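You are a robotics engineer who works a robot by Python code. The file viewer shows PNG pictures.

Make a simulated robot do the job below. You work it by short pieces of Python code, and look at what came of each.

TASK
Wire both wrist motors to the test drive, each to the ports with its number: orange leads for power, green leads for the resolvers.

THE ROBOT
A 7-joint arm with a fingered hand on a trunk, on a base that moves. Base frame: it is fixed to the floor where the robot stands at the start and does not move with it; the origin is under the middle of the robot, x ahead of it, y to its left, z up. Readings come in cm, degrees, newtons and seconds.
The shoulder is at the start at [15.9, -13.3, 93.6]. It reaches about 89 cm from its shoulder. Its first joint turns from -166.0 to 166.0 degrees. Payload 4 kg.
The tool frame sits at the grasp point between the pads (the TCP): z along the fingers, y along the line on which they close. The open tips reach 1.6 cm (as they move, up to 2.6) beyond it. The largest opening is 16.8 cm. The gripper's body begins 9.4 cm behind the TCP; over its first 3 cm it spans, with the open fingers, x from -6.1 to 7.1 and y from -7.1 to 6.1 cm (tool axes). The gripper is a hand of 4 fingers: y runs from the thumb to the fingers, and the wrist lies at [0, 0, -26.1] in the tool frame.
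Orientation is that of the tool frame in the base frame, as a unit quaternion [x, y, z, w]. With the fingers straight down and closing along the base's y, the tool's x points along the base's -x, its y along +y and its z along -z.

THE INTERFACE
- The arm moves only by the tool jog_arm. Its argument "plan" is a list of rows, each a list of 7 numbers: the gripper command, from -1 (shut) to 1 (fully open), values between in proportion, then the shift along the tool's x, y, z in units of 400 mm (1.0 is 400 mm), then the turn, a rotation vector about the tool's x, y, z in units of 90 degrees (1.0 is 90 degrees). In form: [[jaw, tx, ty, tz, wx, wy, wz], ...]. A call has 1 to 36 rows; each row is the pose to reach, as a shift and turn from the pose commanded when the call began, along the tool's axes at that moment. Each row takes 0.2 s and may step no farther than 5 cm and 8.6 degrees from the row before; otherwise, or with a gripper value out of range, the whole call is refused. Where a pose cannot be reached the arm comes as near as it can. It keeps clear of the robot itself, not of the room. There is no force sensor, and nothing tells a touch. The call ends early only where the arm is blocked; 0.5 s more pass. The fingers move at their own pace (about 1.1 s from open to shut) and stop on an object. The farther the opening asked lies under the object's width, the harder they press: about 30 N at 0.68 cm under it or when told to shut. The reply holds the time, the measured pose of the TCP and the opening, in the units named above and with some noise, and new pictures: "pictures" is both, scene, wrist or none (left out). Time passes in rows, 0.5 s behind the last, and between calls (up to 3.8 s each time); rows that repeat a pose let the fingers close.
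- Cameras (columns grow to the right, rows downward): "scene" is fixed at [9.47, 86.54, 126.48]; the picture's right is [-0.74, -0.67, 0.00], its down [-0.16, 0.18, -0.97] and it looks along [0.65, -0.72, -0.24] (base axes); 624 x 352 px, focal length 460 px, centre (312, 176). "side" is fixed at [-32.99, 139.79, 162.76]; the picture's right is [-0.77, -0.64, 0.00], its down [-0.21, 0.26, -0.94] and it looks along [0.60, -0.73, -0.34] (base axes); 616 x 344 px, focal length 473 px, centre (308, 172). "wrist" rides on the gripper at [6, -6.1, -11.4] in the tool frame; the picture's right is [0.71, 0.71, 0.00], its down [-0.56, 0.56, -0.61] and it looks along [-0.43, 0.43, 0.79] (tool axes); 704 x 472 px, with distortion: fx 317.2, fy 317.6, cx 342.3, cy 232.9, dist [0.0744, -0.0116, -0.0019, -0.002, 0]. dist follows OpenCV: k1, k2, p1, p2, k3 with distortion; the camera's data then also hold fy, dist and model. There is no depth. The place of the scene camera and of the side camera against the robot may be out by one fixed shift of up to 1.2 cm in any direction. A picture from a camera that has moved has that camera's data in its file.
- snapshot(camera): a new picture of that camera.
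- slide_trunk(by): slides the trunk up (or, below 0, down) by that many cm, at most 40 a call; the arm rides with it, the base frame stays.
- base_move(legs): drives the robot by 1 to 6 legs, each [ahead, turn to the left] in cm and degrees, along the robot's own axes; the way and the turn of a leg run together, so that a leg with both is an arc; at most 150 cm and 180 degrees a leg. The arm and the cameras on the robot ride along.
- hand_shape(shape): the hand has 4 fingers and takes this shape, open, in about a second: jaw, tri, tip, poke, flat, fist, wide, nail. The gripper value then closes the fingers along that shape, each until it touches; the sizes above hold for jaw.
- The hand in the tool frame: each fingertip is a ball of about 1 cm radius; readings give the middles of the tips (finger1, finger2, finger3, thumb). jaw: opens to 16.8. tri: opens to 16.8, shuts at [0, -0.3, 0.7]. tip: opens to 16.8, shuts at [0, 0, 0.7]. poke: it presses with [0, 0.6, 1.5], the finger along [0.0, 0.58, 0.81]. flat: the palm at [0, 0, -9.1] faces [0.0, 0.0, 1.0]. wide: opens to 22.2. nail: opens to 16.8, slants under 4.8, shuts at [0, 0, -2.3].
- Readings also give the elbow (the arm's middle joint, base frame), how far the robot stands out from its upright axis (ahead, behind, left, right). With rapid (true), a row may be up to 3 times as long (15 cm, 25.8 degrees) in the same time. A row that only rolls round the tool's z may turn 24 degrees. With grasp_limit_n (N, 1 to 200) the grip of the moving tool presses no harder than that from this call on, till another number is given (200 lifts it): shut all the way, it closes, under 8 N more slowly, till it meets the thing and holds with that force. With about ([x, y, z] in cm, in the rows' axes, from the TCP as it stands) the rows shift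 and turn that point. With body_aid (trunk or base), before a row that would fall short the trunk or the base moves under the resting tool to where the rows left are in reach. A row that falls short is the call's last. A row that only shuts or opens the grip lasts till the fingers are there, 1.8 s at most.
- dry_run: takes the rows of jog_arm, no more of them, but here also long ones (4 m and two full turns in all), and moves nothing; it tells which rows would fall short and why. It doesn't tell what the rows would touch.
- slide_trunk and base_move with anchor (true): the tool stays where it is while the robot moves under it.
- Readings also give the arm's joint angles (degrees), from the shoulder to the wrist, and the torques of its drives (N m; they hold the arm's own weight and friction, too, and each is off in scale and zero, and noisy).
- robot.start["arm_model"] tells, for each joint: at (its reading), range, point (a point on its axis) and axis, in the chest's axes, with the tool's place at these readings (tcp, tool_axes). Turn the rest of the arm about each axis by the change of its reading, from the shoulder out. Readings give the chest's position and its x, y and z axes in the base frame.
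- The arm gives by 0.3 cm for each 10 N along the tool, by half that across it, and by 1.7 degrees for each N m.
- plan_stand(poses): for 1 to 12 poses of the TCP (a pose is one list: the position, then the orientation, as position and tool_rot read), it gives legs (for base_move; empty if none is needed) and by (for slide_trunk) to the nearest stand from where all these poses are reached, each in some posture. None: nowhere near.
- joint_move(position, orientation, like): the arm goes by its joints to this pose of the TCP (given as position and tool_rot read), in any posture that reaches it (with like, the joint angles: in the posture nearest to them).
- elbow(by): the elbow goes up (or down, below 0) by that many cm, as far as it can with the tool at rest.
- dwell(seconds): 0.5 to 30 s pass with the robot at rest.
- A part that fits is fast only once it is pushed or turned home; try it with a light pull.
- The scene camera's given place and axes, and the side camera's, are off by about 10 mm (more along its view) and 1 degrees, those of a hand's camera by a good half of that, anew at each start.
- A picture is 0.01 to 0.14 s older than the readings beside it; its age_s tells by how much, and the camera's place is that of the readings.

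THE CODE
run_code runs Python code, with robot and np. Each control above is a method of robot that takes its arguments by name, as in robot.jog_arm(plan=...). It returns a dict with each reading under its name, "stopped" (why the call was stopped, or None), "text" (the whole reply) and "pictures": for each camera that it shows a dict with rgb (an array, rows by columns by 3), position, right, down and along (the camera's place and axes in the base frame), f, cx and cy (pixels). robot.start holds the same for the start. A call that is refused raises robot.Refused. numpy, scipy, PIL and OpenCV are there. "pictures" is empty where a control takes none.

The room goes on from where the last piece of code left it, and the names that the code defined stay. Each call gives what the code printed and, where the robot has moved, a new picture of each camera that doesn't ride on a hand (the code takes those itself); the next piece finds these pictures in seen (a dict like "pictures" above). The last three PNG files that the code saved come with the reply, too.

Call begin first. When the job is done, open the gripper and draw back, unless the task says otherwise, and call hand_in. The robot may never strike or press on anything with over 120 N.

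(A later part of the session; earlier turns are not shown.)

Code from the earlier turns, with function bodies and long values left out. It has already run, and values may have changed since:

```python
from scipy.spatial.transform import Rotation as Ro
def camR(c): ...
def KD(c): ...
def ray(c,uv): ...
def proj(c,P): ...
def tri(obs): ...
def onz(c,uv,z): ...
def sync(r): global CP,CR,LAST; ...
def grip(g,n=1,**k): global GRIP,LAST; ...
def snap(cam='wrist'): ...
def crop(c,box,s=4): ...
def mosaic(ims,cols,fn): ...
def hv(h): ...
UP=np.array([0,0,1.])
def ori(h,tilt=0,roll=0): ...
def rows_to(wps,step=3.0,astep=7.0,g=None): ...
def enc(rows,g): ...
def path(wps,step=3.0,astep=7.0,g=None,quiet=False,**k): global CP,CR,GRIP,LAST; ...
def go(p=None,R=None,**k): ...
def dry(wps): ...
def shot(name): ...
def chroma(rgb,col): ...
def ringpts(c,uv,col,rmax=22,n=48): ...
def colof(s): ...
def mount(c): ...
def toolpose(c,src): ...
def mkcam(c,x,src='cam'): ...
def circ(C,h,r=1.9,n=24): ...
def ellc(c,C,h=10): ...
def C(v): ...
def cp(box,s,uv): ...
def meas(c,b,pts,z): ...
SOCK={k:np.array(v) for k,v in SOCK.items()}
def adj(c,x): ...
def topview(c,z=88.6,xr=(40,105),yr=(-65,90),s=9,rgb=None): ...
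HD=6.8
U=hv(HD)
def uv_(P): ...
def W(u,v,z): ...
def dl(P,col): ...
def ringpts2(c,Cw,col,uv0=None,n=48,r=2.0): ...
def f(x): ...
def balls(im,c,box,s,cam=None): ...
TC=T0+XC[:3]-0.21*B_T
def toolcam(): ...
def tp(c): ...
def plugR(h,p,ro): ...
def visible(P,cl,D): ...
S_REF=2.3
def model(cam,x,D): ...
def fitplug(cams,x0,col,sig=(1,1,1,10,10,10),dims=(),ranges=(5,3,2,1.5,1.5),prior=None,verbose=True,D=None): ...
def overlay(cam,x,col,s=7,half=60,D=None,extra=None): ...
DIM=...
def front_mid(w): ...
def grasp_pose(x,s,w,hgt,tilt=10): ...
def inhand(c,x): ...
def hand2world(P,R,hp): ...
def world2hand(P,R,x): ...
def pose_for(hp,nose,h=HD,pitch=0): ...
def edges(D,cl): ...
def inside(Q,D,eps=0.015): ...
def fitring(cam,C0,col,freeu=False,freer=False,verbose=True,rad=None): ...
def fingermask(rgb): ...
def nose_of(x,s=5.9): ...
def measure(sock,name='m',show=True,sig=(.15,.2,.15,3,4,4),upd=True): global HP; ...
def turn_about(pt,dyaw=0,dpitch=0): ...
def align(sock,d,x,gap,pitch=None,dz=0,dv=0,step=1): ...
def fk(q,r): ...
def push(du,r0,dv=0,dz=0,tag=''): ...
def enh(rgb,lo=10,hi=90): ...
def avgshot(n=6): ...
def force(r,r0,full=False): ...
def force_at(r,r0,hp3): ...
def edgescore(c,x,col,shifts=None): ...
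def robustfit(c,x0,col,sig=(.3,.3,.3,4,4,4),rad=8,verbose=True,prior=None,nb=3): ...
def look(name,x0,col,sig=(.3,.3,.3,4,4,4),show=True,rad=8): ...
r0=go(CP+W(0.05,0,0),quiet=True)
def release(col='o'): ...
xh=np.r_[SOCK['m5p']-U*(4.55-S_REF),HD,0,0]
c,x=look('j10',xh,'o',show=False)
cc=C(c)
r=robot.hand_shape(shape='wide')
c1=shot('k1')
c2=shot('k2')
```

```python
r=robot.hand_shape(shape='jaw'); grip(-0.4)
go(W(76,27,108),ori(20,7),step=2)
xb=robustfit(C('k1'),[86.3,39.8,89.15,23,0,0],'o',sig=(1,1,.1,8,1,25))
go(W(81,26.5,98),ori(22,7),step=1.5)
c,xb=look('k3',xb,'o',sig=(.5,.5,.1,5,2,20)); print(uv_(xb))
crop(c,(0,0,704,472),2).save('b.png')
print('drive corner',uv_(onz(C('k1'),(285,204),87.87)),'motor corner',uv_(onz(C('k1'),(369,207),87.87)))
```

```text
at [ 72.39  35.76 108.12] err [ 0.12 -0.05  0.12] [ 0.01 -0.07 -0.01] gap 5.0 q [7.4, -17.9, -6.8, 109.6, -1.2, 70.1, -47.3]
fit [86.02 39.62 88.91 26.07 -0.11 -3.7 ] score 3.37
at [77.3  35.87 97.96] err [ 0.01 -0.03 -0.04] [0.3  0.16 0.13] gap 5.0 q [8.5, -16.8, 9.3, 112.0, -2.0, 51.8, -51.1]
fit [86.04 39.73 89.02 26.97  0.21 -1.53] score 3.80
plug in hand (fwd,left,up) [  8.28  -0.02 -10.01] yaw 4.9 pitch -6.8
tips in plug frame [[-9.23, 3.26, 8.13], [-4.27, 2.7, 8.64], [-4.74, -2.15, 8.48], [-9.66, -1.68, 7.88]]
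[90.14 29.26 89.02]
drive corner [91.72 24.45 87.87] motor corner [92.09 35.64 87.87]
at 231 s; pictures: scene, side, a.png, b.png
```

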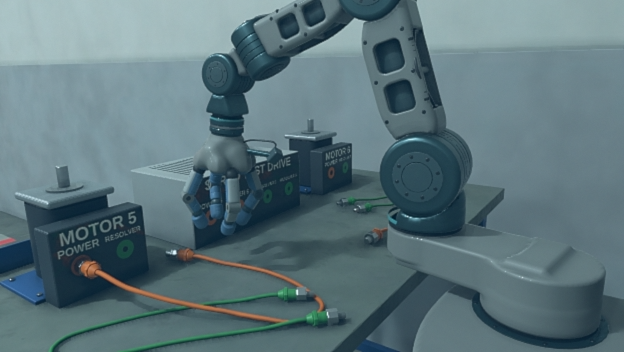

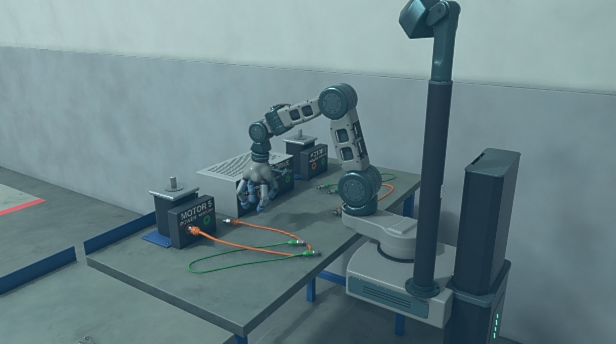

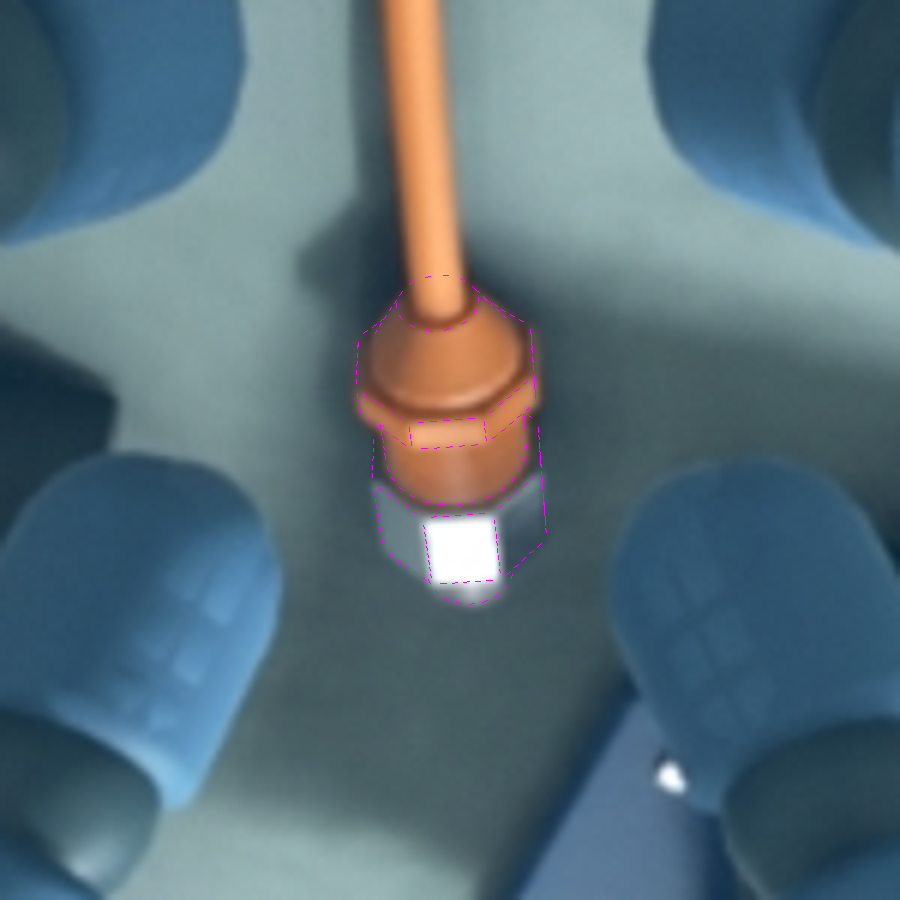

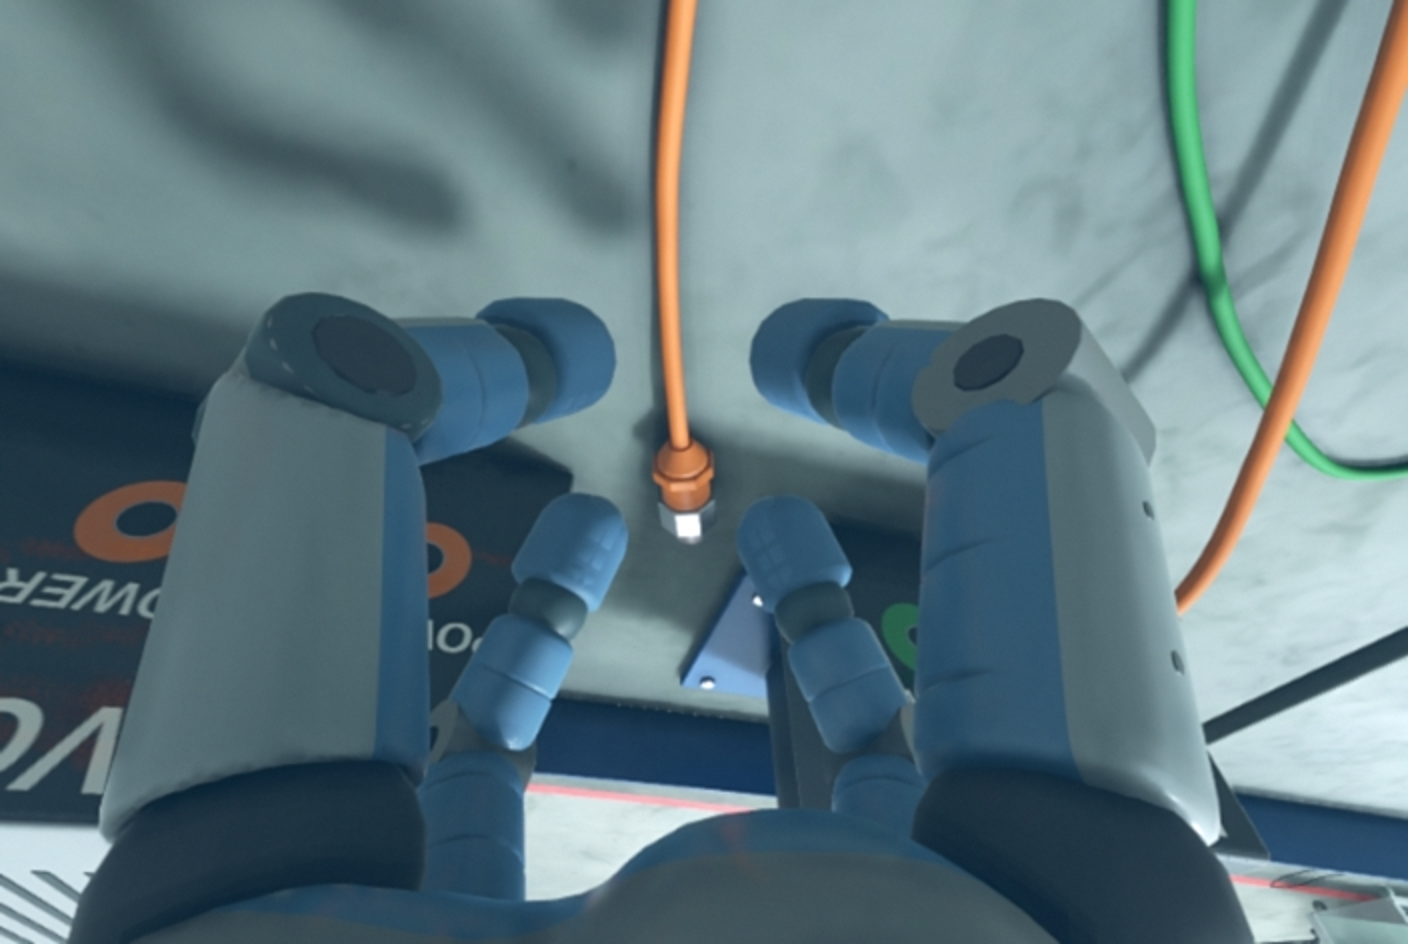

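```python
ZT=87.87
BOXES=[(91.8,115,-12.1,24.5,ZT+15.1),(91.9,99,35.6,52.8,ZT+14),(91.65,99,-40.4,-23.3,ZT+14),(96,112,36,52,ZT+19),(96,112,-40,-24,ZT+19)]
def hand_spheres(P,R,rad=2.7):
    out=[]; kr=5.6+(rad-2.7)*0.5
    for e in [(1,0),(0,1),(-1,0),(0,-1)]:
        e=np.array([*e,0.])
        for r_,z_,s_ in [(rad,.68,1.1),((rad+kr)/2,-1.5,1.1),(kr,-3.7,1.3),((kr+4.5)/2,-6.3,1.2),(4.5,-9,1.3),(4.5,-11,1.9)]: out.append((P+R.apply(e*r_+[0,0,z_]),s_))
    out.append((P+R.apply(TC+[0.8,-0.8,-1.5]),2.5))
    return out
def clearance(P,R,rad=2.7):
    best=99
    for p,s in hand_spheres(P,R,rad):
        q=uv_(p)
        for u0,u1,v0,v1,z1 in BOXES:
            d=np.linalg.norm([max(u0-q[0],0,q[0]-u1),max(v0-q[1],0,q[1]-v1),max(q[2]-z1,0)])-s; best=min(best,d)
    return round(best,2)
off=tp(c)[0]-CP; print(off)
R=ori(26,4); Pm=xb[:3]+hv(26.5)*(-3.7-S_REF); Pm[2]=89.07+0.68+0.13
print(uv_(Pm),clearance(Pm,R,2.8))
grip(-0.55)
go(Pm-off+UP*2.0,R,step=1.2)
c,x=look('k4',xb,'o',sig=(.3,.3,.1,5,2,5)); off=tp(c)[0]-CP; print(off,uv_(x)); r0=LAST
for dz in [0.5,0.2,0.0]:
    r=go(Pm-off+UP*dz,R,step=.7,quiet=True); print(force(r,r0),(np.array(r['position'])+Ro.from_quat(r['tool_rot']).apply(r['fingertips']))[:,2])
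c,x=look('k5',xb,'o',sig=(.3,.3,.1,5,2,5)); crop(c,(200,80,490,370),3).save('a.png')
```

```text
[ 0.02  0.24 -0.05]
[84.49 27.24 89.88] 1.19
at [80.75 36.91 92.14] err [0.1  0.1  0.21] [-0.02  0.06 -0.11] gap 3.7 q [7.3, -15.9, 24.4, 103.5, -1.1, 48.3, -55.6]
fit [85.91 39.56 89.01 26.89  0.2  -0.88] score 4.13
plug in hand (fwd,left,up) [ 5.76  0.01 -3.29] yaw 1.0 pitch -3.7
tips in plug frame [[-5.53, 2.13, 2.09], [-1.58, 2.02, 2.36], [-1.68, -1.9, 2.29], [-5.68, -2.01, 2.05]]
[-0.11  0.14 -0.03] [89.99 29.11 89.01]
[-0.14 -0.02  0.49] [89.57 89.86 89.83 89.58]
[-0.09  0.03  0.17] [89.25 89.54 89.52 89.26]
[ 0.05  0.09 -0.32] [89.17 89.46 89.44 89.18]
fit [85.89 39.67 89.06 27.5   0.64 -0.99] score 3.75
plug in hand (fwd,left,up) [ 5.81  0.11 -1.31] yaw 1.5 pitch -3.3
tips in plug frame [[-5.44, 2.12, 0.17], [-1.49, 1.97, 0.41], [-1.62, -1.94, 0.33], [-5.66, -1.91, 0.27]]
at 236 s; pictures: scene, side, a.png
```

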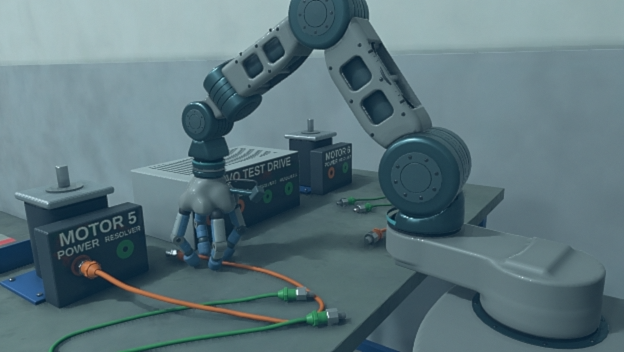

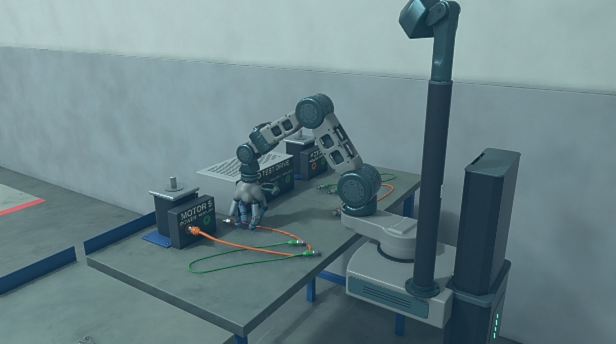

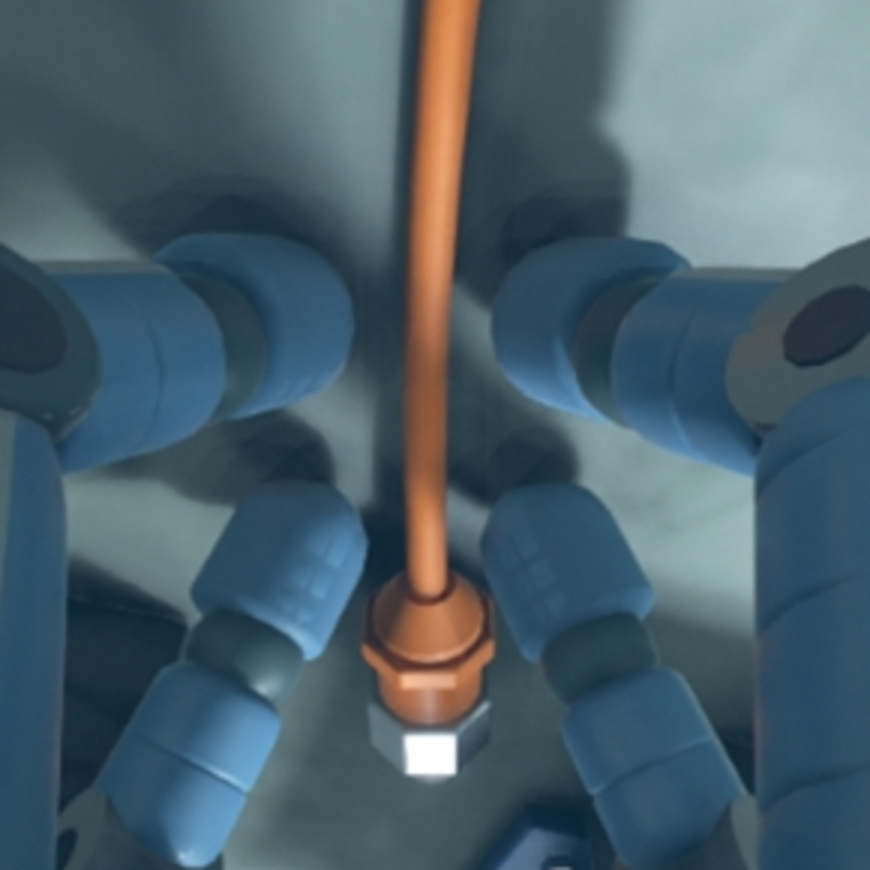

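```python
go(CP-UP*0.05,quiet=True)
r=grip(-1,2,grasp_limit_n=12); print(r['finger_gap'],r['fingertips'])
go(CP+UP*1.0,step=.5)
c=shot('k6'); im1=crop(c,(200,120,490,410),3)
path([(W(81.5,23.5,91.2),ori(26,4)),(W(79,17,91.2),ori(15,4))],step=1)
c=shot('k7'); mosaic([im1,crop(c,(200,120,490,410),3)],2,'a.png')
```

```text
0.37 [[1.34, 0.05, 0.78], [0.0, 1.56, 0.75], [-1.36, -0.03, 0.82], [0.03, -1.25, 0.82]]
at [80.83 36.95 90.9 ] err [0.05 0.04 0.04] [-0.15 -0.04 -0.01] gap 0.32 q [7.4, -15.8, 25.8, 103.7, -1.0, 46.5, -55.7]
at [76.45 26.26 91.24] err [0.02 0.03 0.04] [-0.04  0.04 -0.05] gap 0.32 q [16.0, -13.3, 15.7, 118.5, -1.0, 41.9, -56.0]
at 243 s; pictures: scene, side, a.png
```

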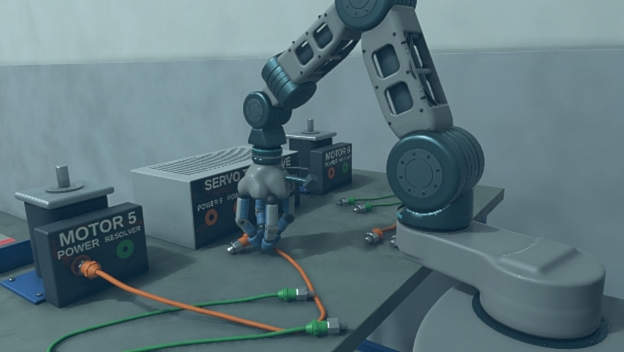

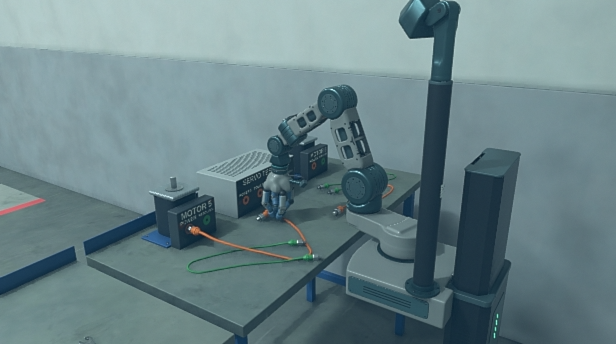

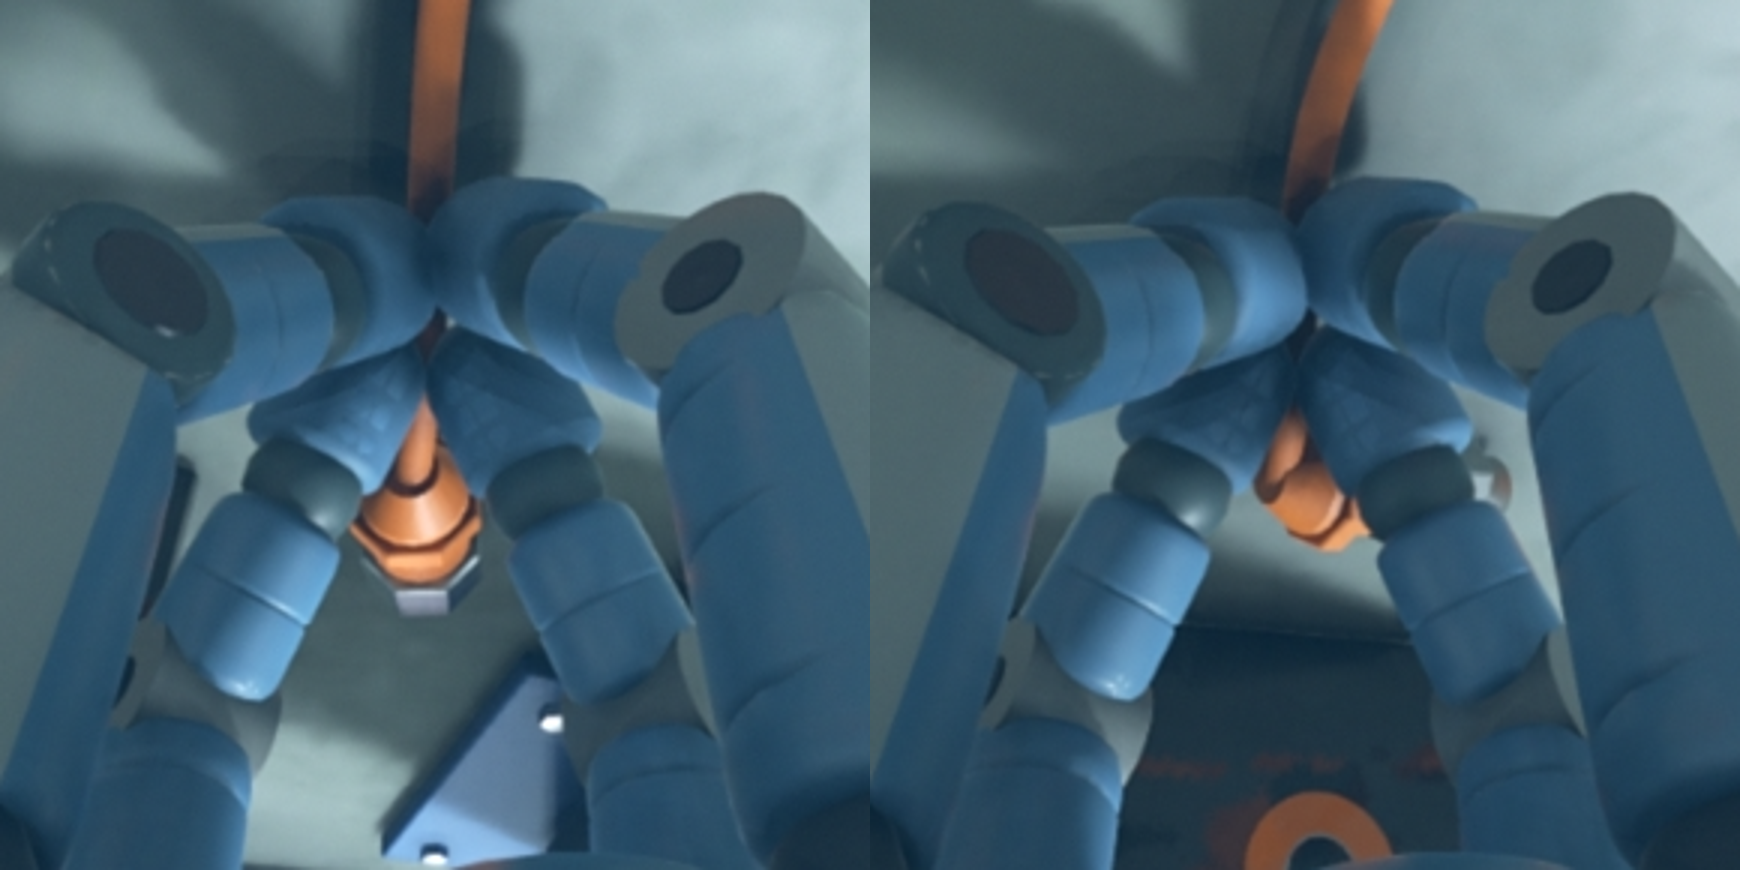

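```python
go(W(80,13.5,91.0),ori(12,4),step=1)
go(W(80,13.5,90.0),step=.5)
grip(-0.45,2)
go(CP+W(-1,0,7),step=1.5)
c=shot('k8'); crop(c,(0,0,704,472),2).save('a.png')
crop(snap('scene'),(200,220,420,352),6).save('b.png')
```

```text
at [77.99 22.86 91.01] err [ 0.15 -0.02  0.01] [0.01 0.31 0.23] gap 0.32 q [18.5, -11.3, 18.7, 114.5, -1.3, 43.1, -57.5]
at [77.99 22.8  90.12] err [ 0.15 -0.08  0.12] [-0.03  0.2   0.23] gap 0.32 q [18.5, -11.3, 20.0, 114.8, -1.2, 41.5, -57.6]
at [76.8  22.87 97.09] err [-0.05  0.11  0.09] [-0.03  0.2   0.23] gap 4.76 q [18.6, -11.3, 10.0, 112.7, -1.5, 53.5, -57.3]
at 249 s; pictures: scene, side, a.png, b.png
```

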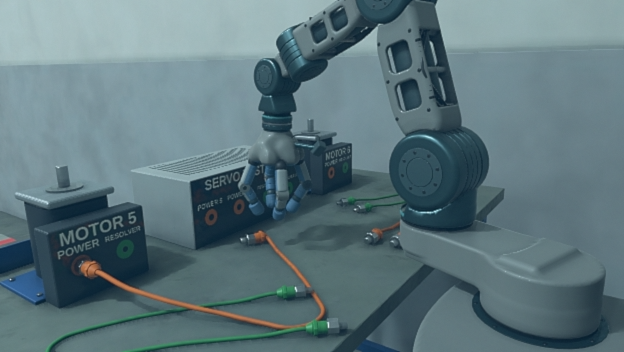

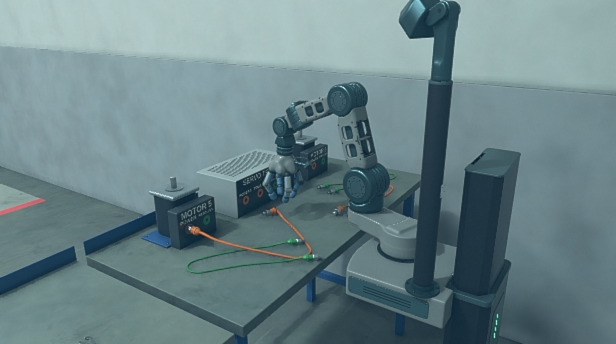

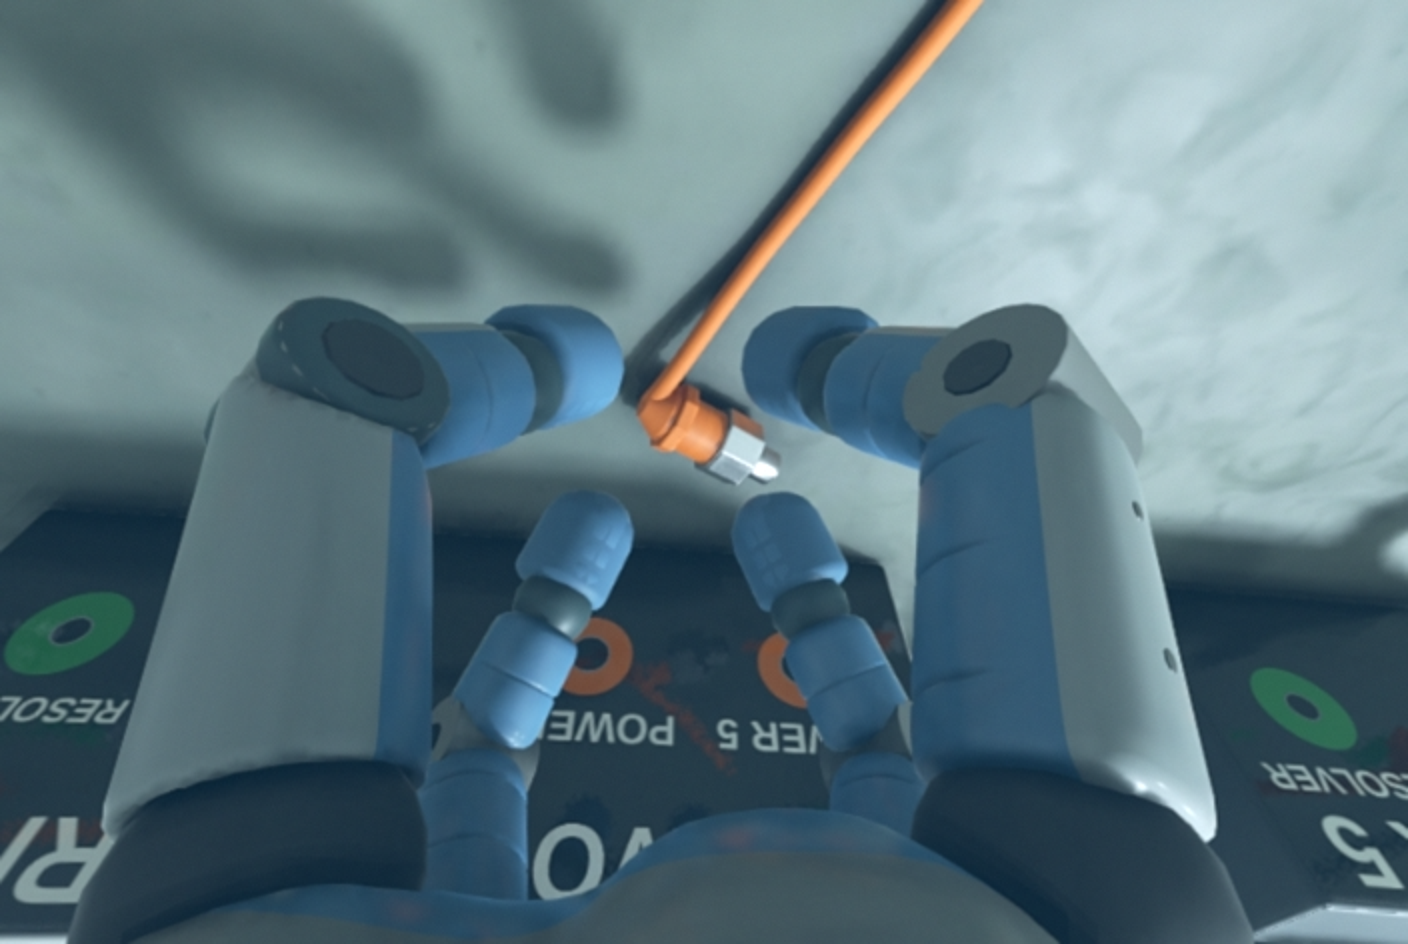

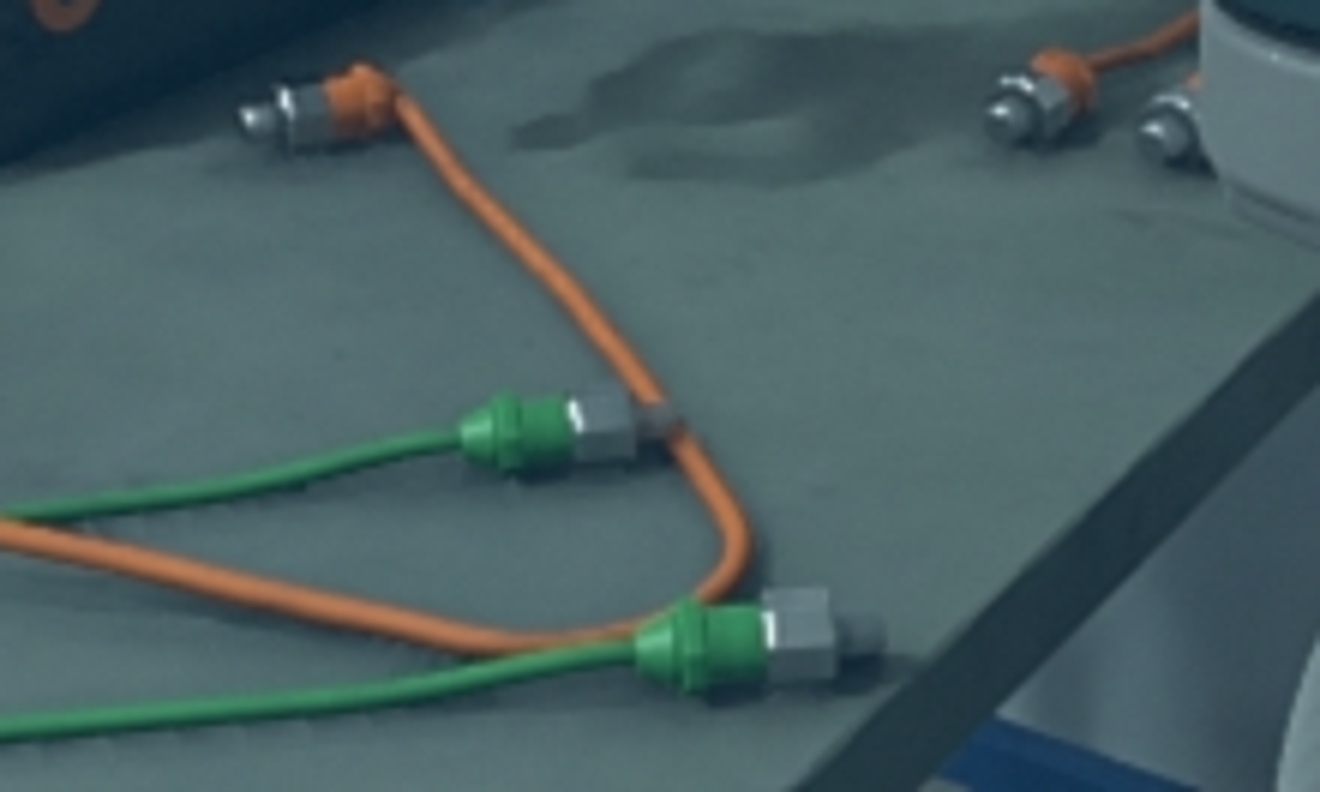

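```python
cc=C('k8'); a=onz(cc,(321,203),89.1); b=onz(cc,(387,233),89.1); h=np.degrees(np.arctan2(*(b-a)[1::-1])); print(uv_(a),uv_(b),h)
xb=robustfit(cc,np.r_[a+hv(h)*S_REF,h,0,0],'o',sig=(.5,.5,.1,8,2,20)); print(uv_(xb))
print('cable',[uv_(onz(cc,p,z)) for p,z in [((335,190),89.0),((370,135),88.4),((430,65),88.25)]])
def hover(x,col,s=2.25,tilt=8,hgt=3.0,g=None,name='hv',via=True,sigroll=10):
    w={'o':1.98,'g':1.75}[col]
    grip({'o':-0.42,'g':-0.48}[col] if g is None else g)
    p,R=grasp_pose(x,s,w,hgt,tilt); print('clear',clearance(p-UP*hgt,R,3.4))
    path(([(np.r_[p[:2],max(CP[2],p[2]+2)],R)] if via else [])+[(p,R)],step=1.8,quiet=True)
    c,x=look(name,x,col,sig=(.4,.4,.1,5,2,sigroll),rad=12); print(uv_(x),LAST['joint angles'])
    return c,x
c,xb=hover(xb,'o',tilt=3); crop(c,(150,50,550,400),3).save('b.png')
```

```text
[83.03 12.51 89.1 ] [85.43 17.87 89.1 ] 72.72900282805587
fit [81.58 24.42 89.1  68.99  0.31 -0.47] score 3.50
[83.9  14.59 89.1 ]
cable [array([81.86, 13.44, 89.  ]), array([77.85, 15.37, 88.4 ]), array([73.64, 18.08, 88.25])]
clear 1.97
fit [81.34 24.48 89.06 69.03  0.2  -0.44] score 3.94
plug in hand (fwd,left,up) [ 1.67 -0.06 -3.6 ] yaw -0.0 pitch -2.7
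tips in plug frame [[-1.91, 2.45, 2.78], [2.94, 2.39, 3.09], [2.83, -2.3, 3.02], [-1.87, -2.35, 2.83]]
[83.66 14.68 89.06] [25.5, -18.9, 25.3, 100.5, -4.5, 53.0, -111.0]
at 253 s; pictures: scene, side, a.png, b.png
```

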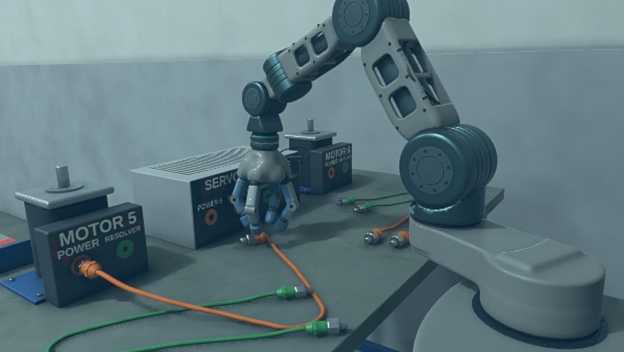

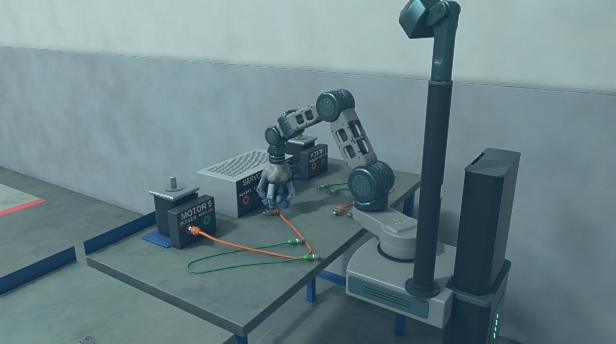

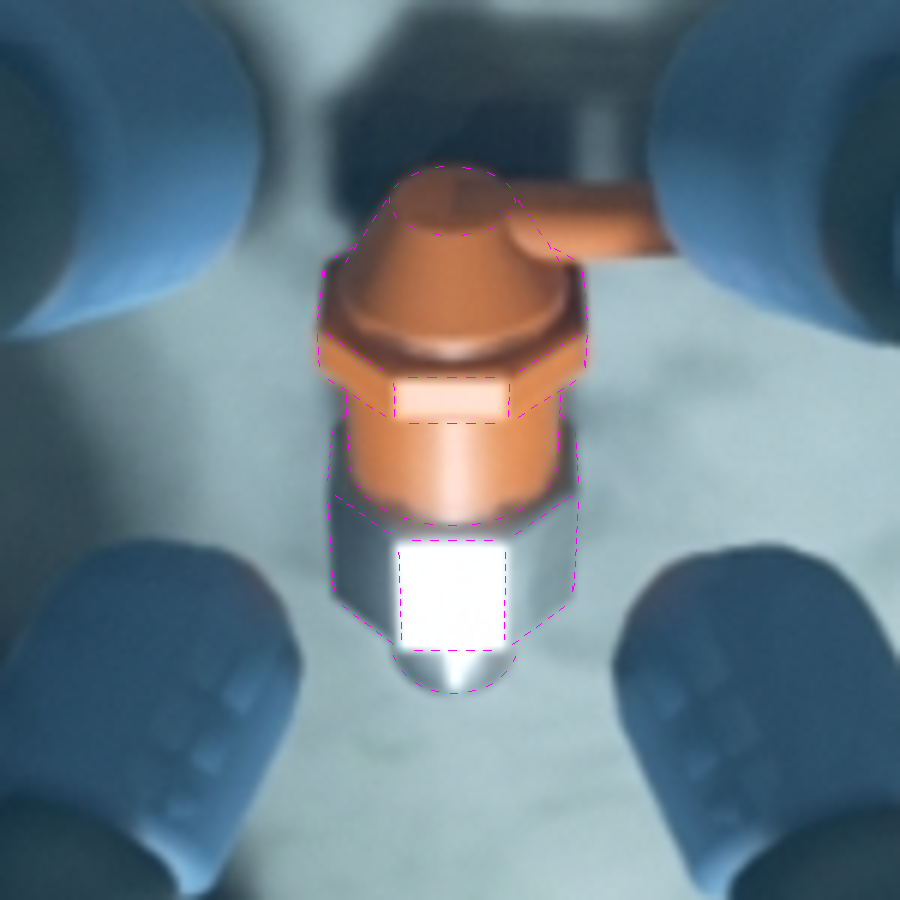

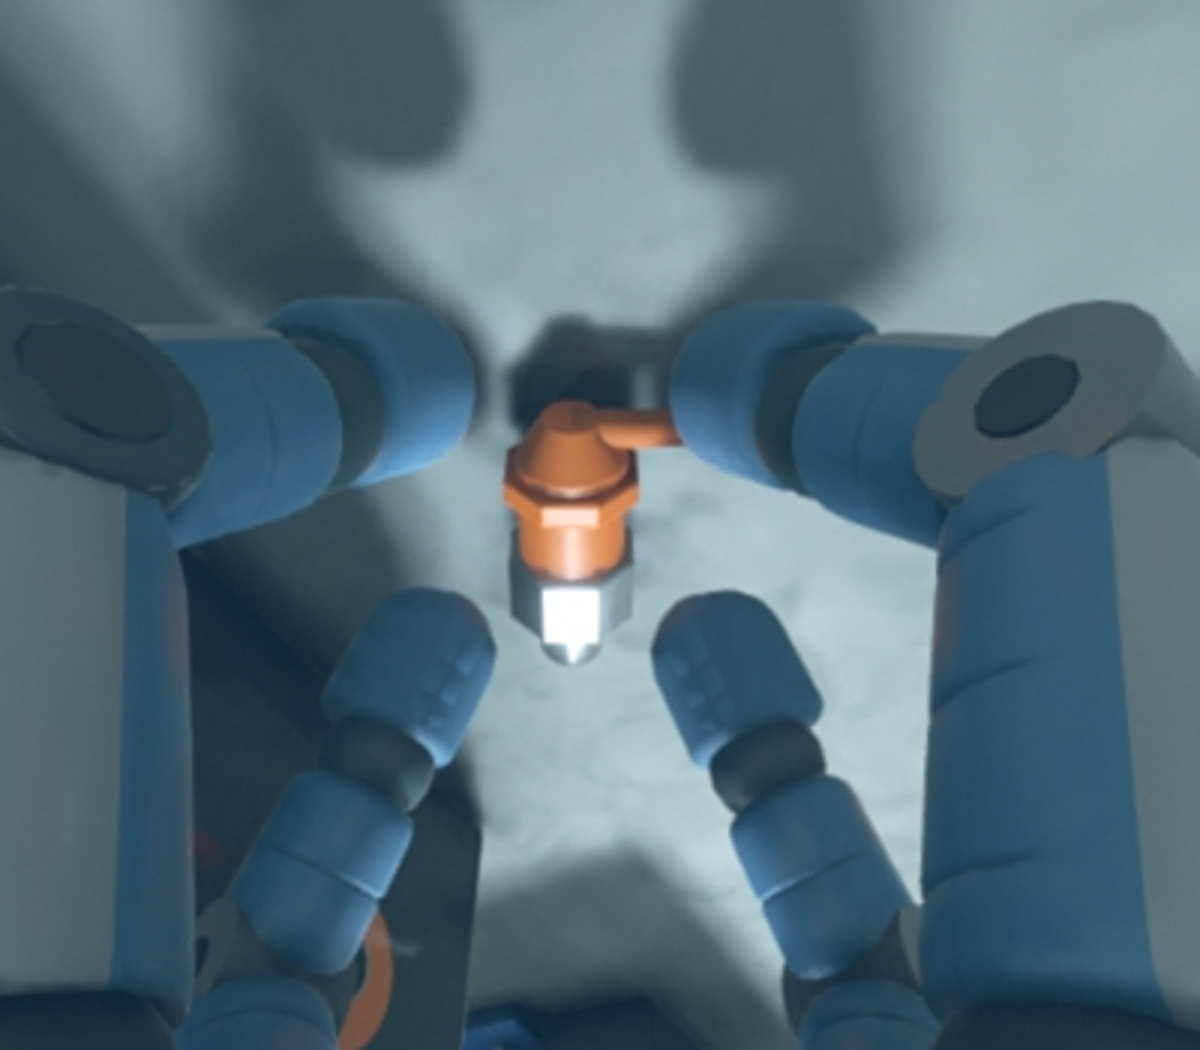

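```python
def descend(c,x,col,s=2.25,tilt=8,extra=0.0,verbose=True):
    "lower until the lowest tips are about 1 mm over the table"
    w={'o':1.98,'g':1.75}[col]; off=tp(c)[0]-CP
    p,R=grasp_pose(x,s,w,0,tilt); tips=np.array(LAST['fingertips']); zmin=(p+R.apply(tips))[:,2].min()
    p=p+UP*(89.12+extra-zmin); r0=LAST
    go(p-off+UP*0.6,R,step=1,quiet=True); r=go(p-off,R,step=.5,quiet=True)
    if verbose: print('F',force(r,r0),'tips z',(np.array(r['position'])+Ro.from_quat(r['tool_rot']).apply(r['fingertips']))[:,2])
    return r
descend(c,xb,'o',tilt=3,extra=0.1)
r=grip(-0.6,2,grasp_limit_n=6); print(r['finger_gap'],r['fingertips'])
go(CP+UP*0.3,quiet=True)
c=shot('k9'); im1=crop(c,(200,100,490,390),3)
tail=xb[:3]-hv(xb[3])*2.2
wps=[turn_about(tail,-a) for a in (15,30,45,60,72)]
path(wps,astep=4)
c=shot('k10'); im2=crop(c,(200,100,490,390),3)
go(CP-UP*0.25,quiet=True); grip(-0.42,2); go(CP+UP*3,step=1)
c=shot('k11'); im3=crop(c,(200,60,490,350),3)
mosaic([im1,im2,im3],2,'a.png')
```

```text
F [-0.01 -0.04 -0.43] tips z [89.3  89.62 89.58 89.37]
3.43 [[2.75, -0.01, 0.7], [0.03, 2.65, 0.7], [-2.68, -0.03, 0.67], [-0.01, -2.57, 0.58]]
at [80.41 22.17 90.31] err [-0.07  0.05 -0.07] [-0.06 -0.04 -0.09] gap 3.45 q [16.0, -7.7, 24.5, 107.2, 0.2, 45.3, -44.2]
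at [80.58 22.12 93.08] err [ 0.1   0.   -0.05] [-0.11 -0.15 -0.09] gap 4.88 q [15.9, -7.7, 21.2, 105.7, 0.2, 50.0, -44.3]
at 265 s; pictures: scene, side, a.png
```

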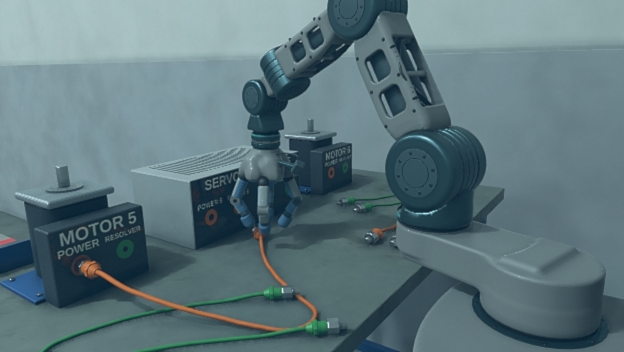

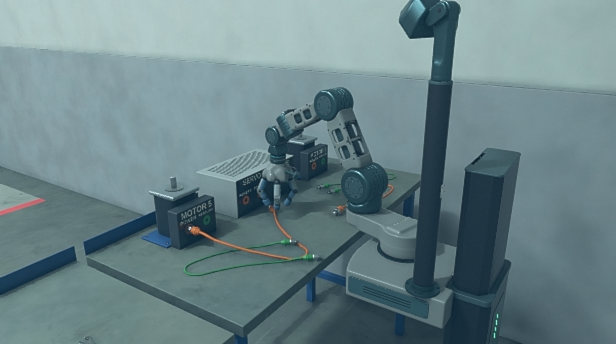

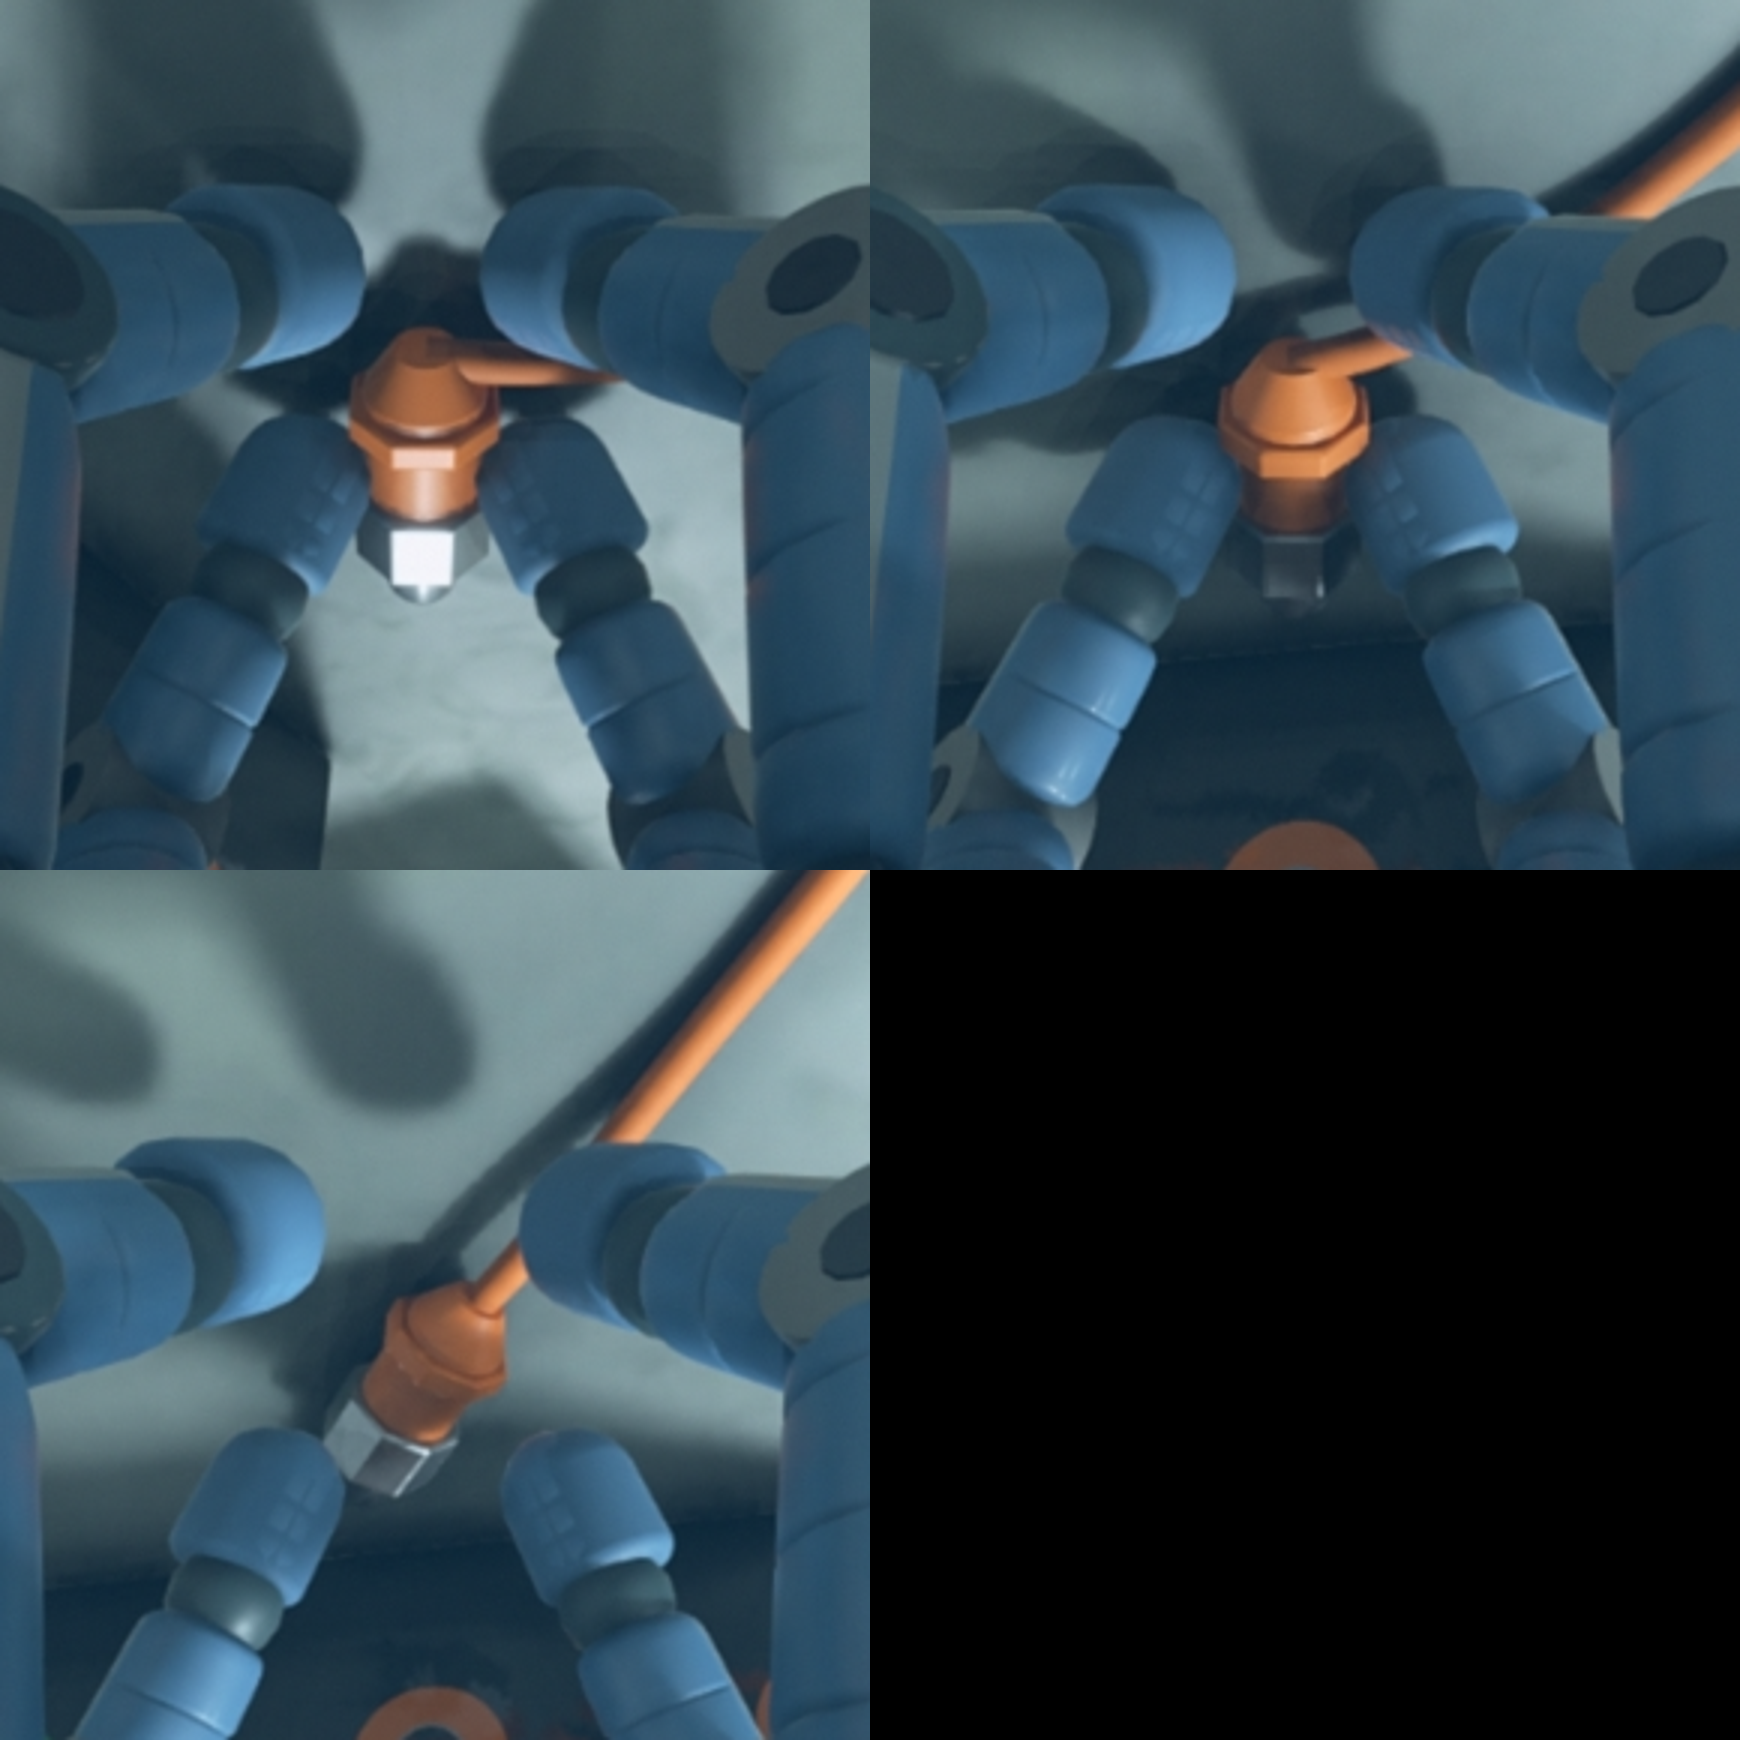

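```python
def initfrom(cc,tail,nose,col,sigroll=20):
    z=ZT+DIM[col]['an']; a=onz(cc,tail,z); b=onz(cc,nose,z); h=np.degrees(np.arctan2(*(b-a)[1::-1]))
    best=None
    for dh in (-6,0,6):
        x=robustfit(cc,np.r_[a+hv(h+dh)*S_REF,h+dh,0,0],col,sig=(.5,.5,.1,8,2,sigroll),verbose=False); s=edgescore(cc,x,col)[0]
        if best is None or s>best[0]: best=(s,x)
    print('init',uv_(best[1]),best[1][3:],'score %.2f'%best[0]); return best[1]
xb=initfrom(C('k11'),(200+485/3,60+430/3),(200+375/3,60+610/3),'o')
c,xb=hover(xb,'o',tilt=8)
```

```text
init [85.29 12.11 89.04] [-31.17   1.72  -0.09] score 3.08
clear 1.41
fit [ 83.38  22.27  89.1  -31.11   1.05  -0.46] score 3.52
plug in hand (fwd,left,up) [ 1.68 -0.1  -3.46] yaw -0.1 pitch -6.7
tips in plug frame [[-2.12, 2.49, 2.27], [2.67, 2.47, 2.76], [2.71, -2.3, 2.82], [-2.08, -2.31, 2.38]]
[85.43 12.24 89.1 ] [9.9, -4.3, 20.8, 108.6, 5.5, 43.8, -17.6]
at 267 s; pictures: scene, side, a.png
```

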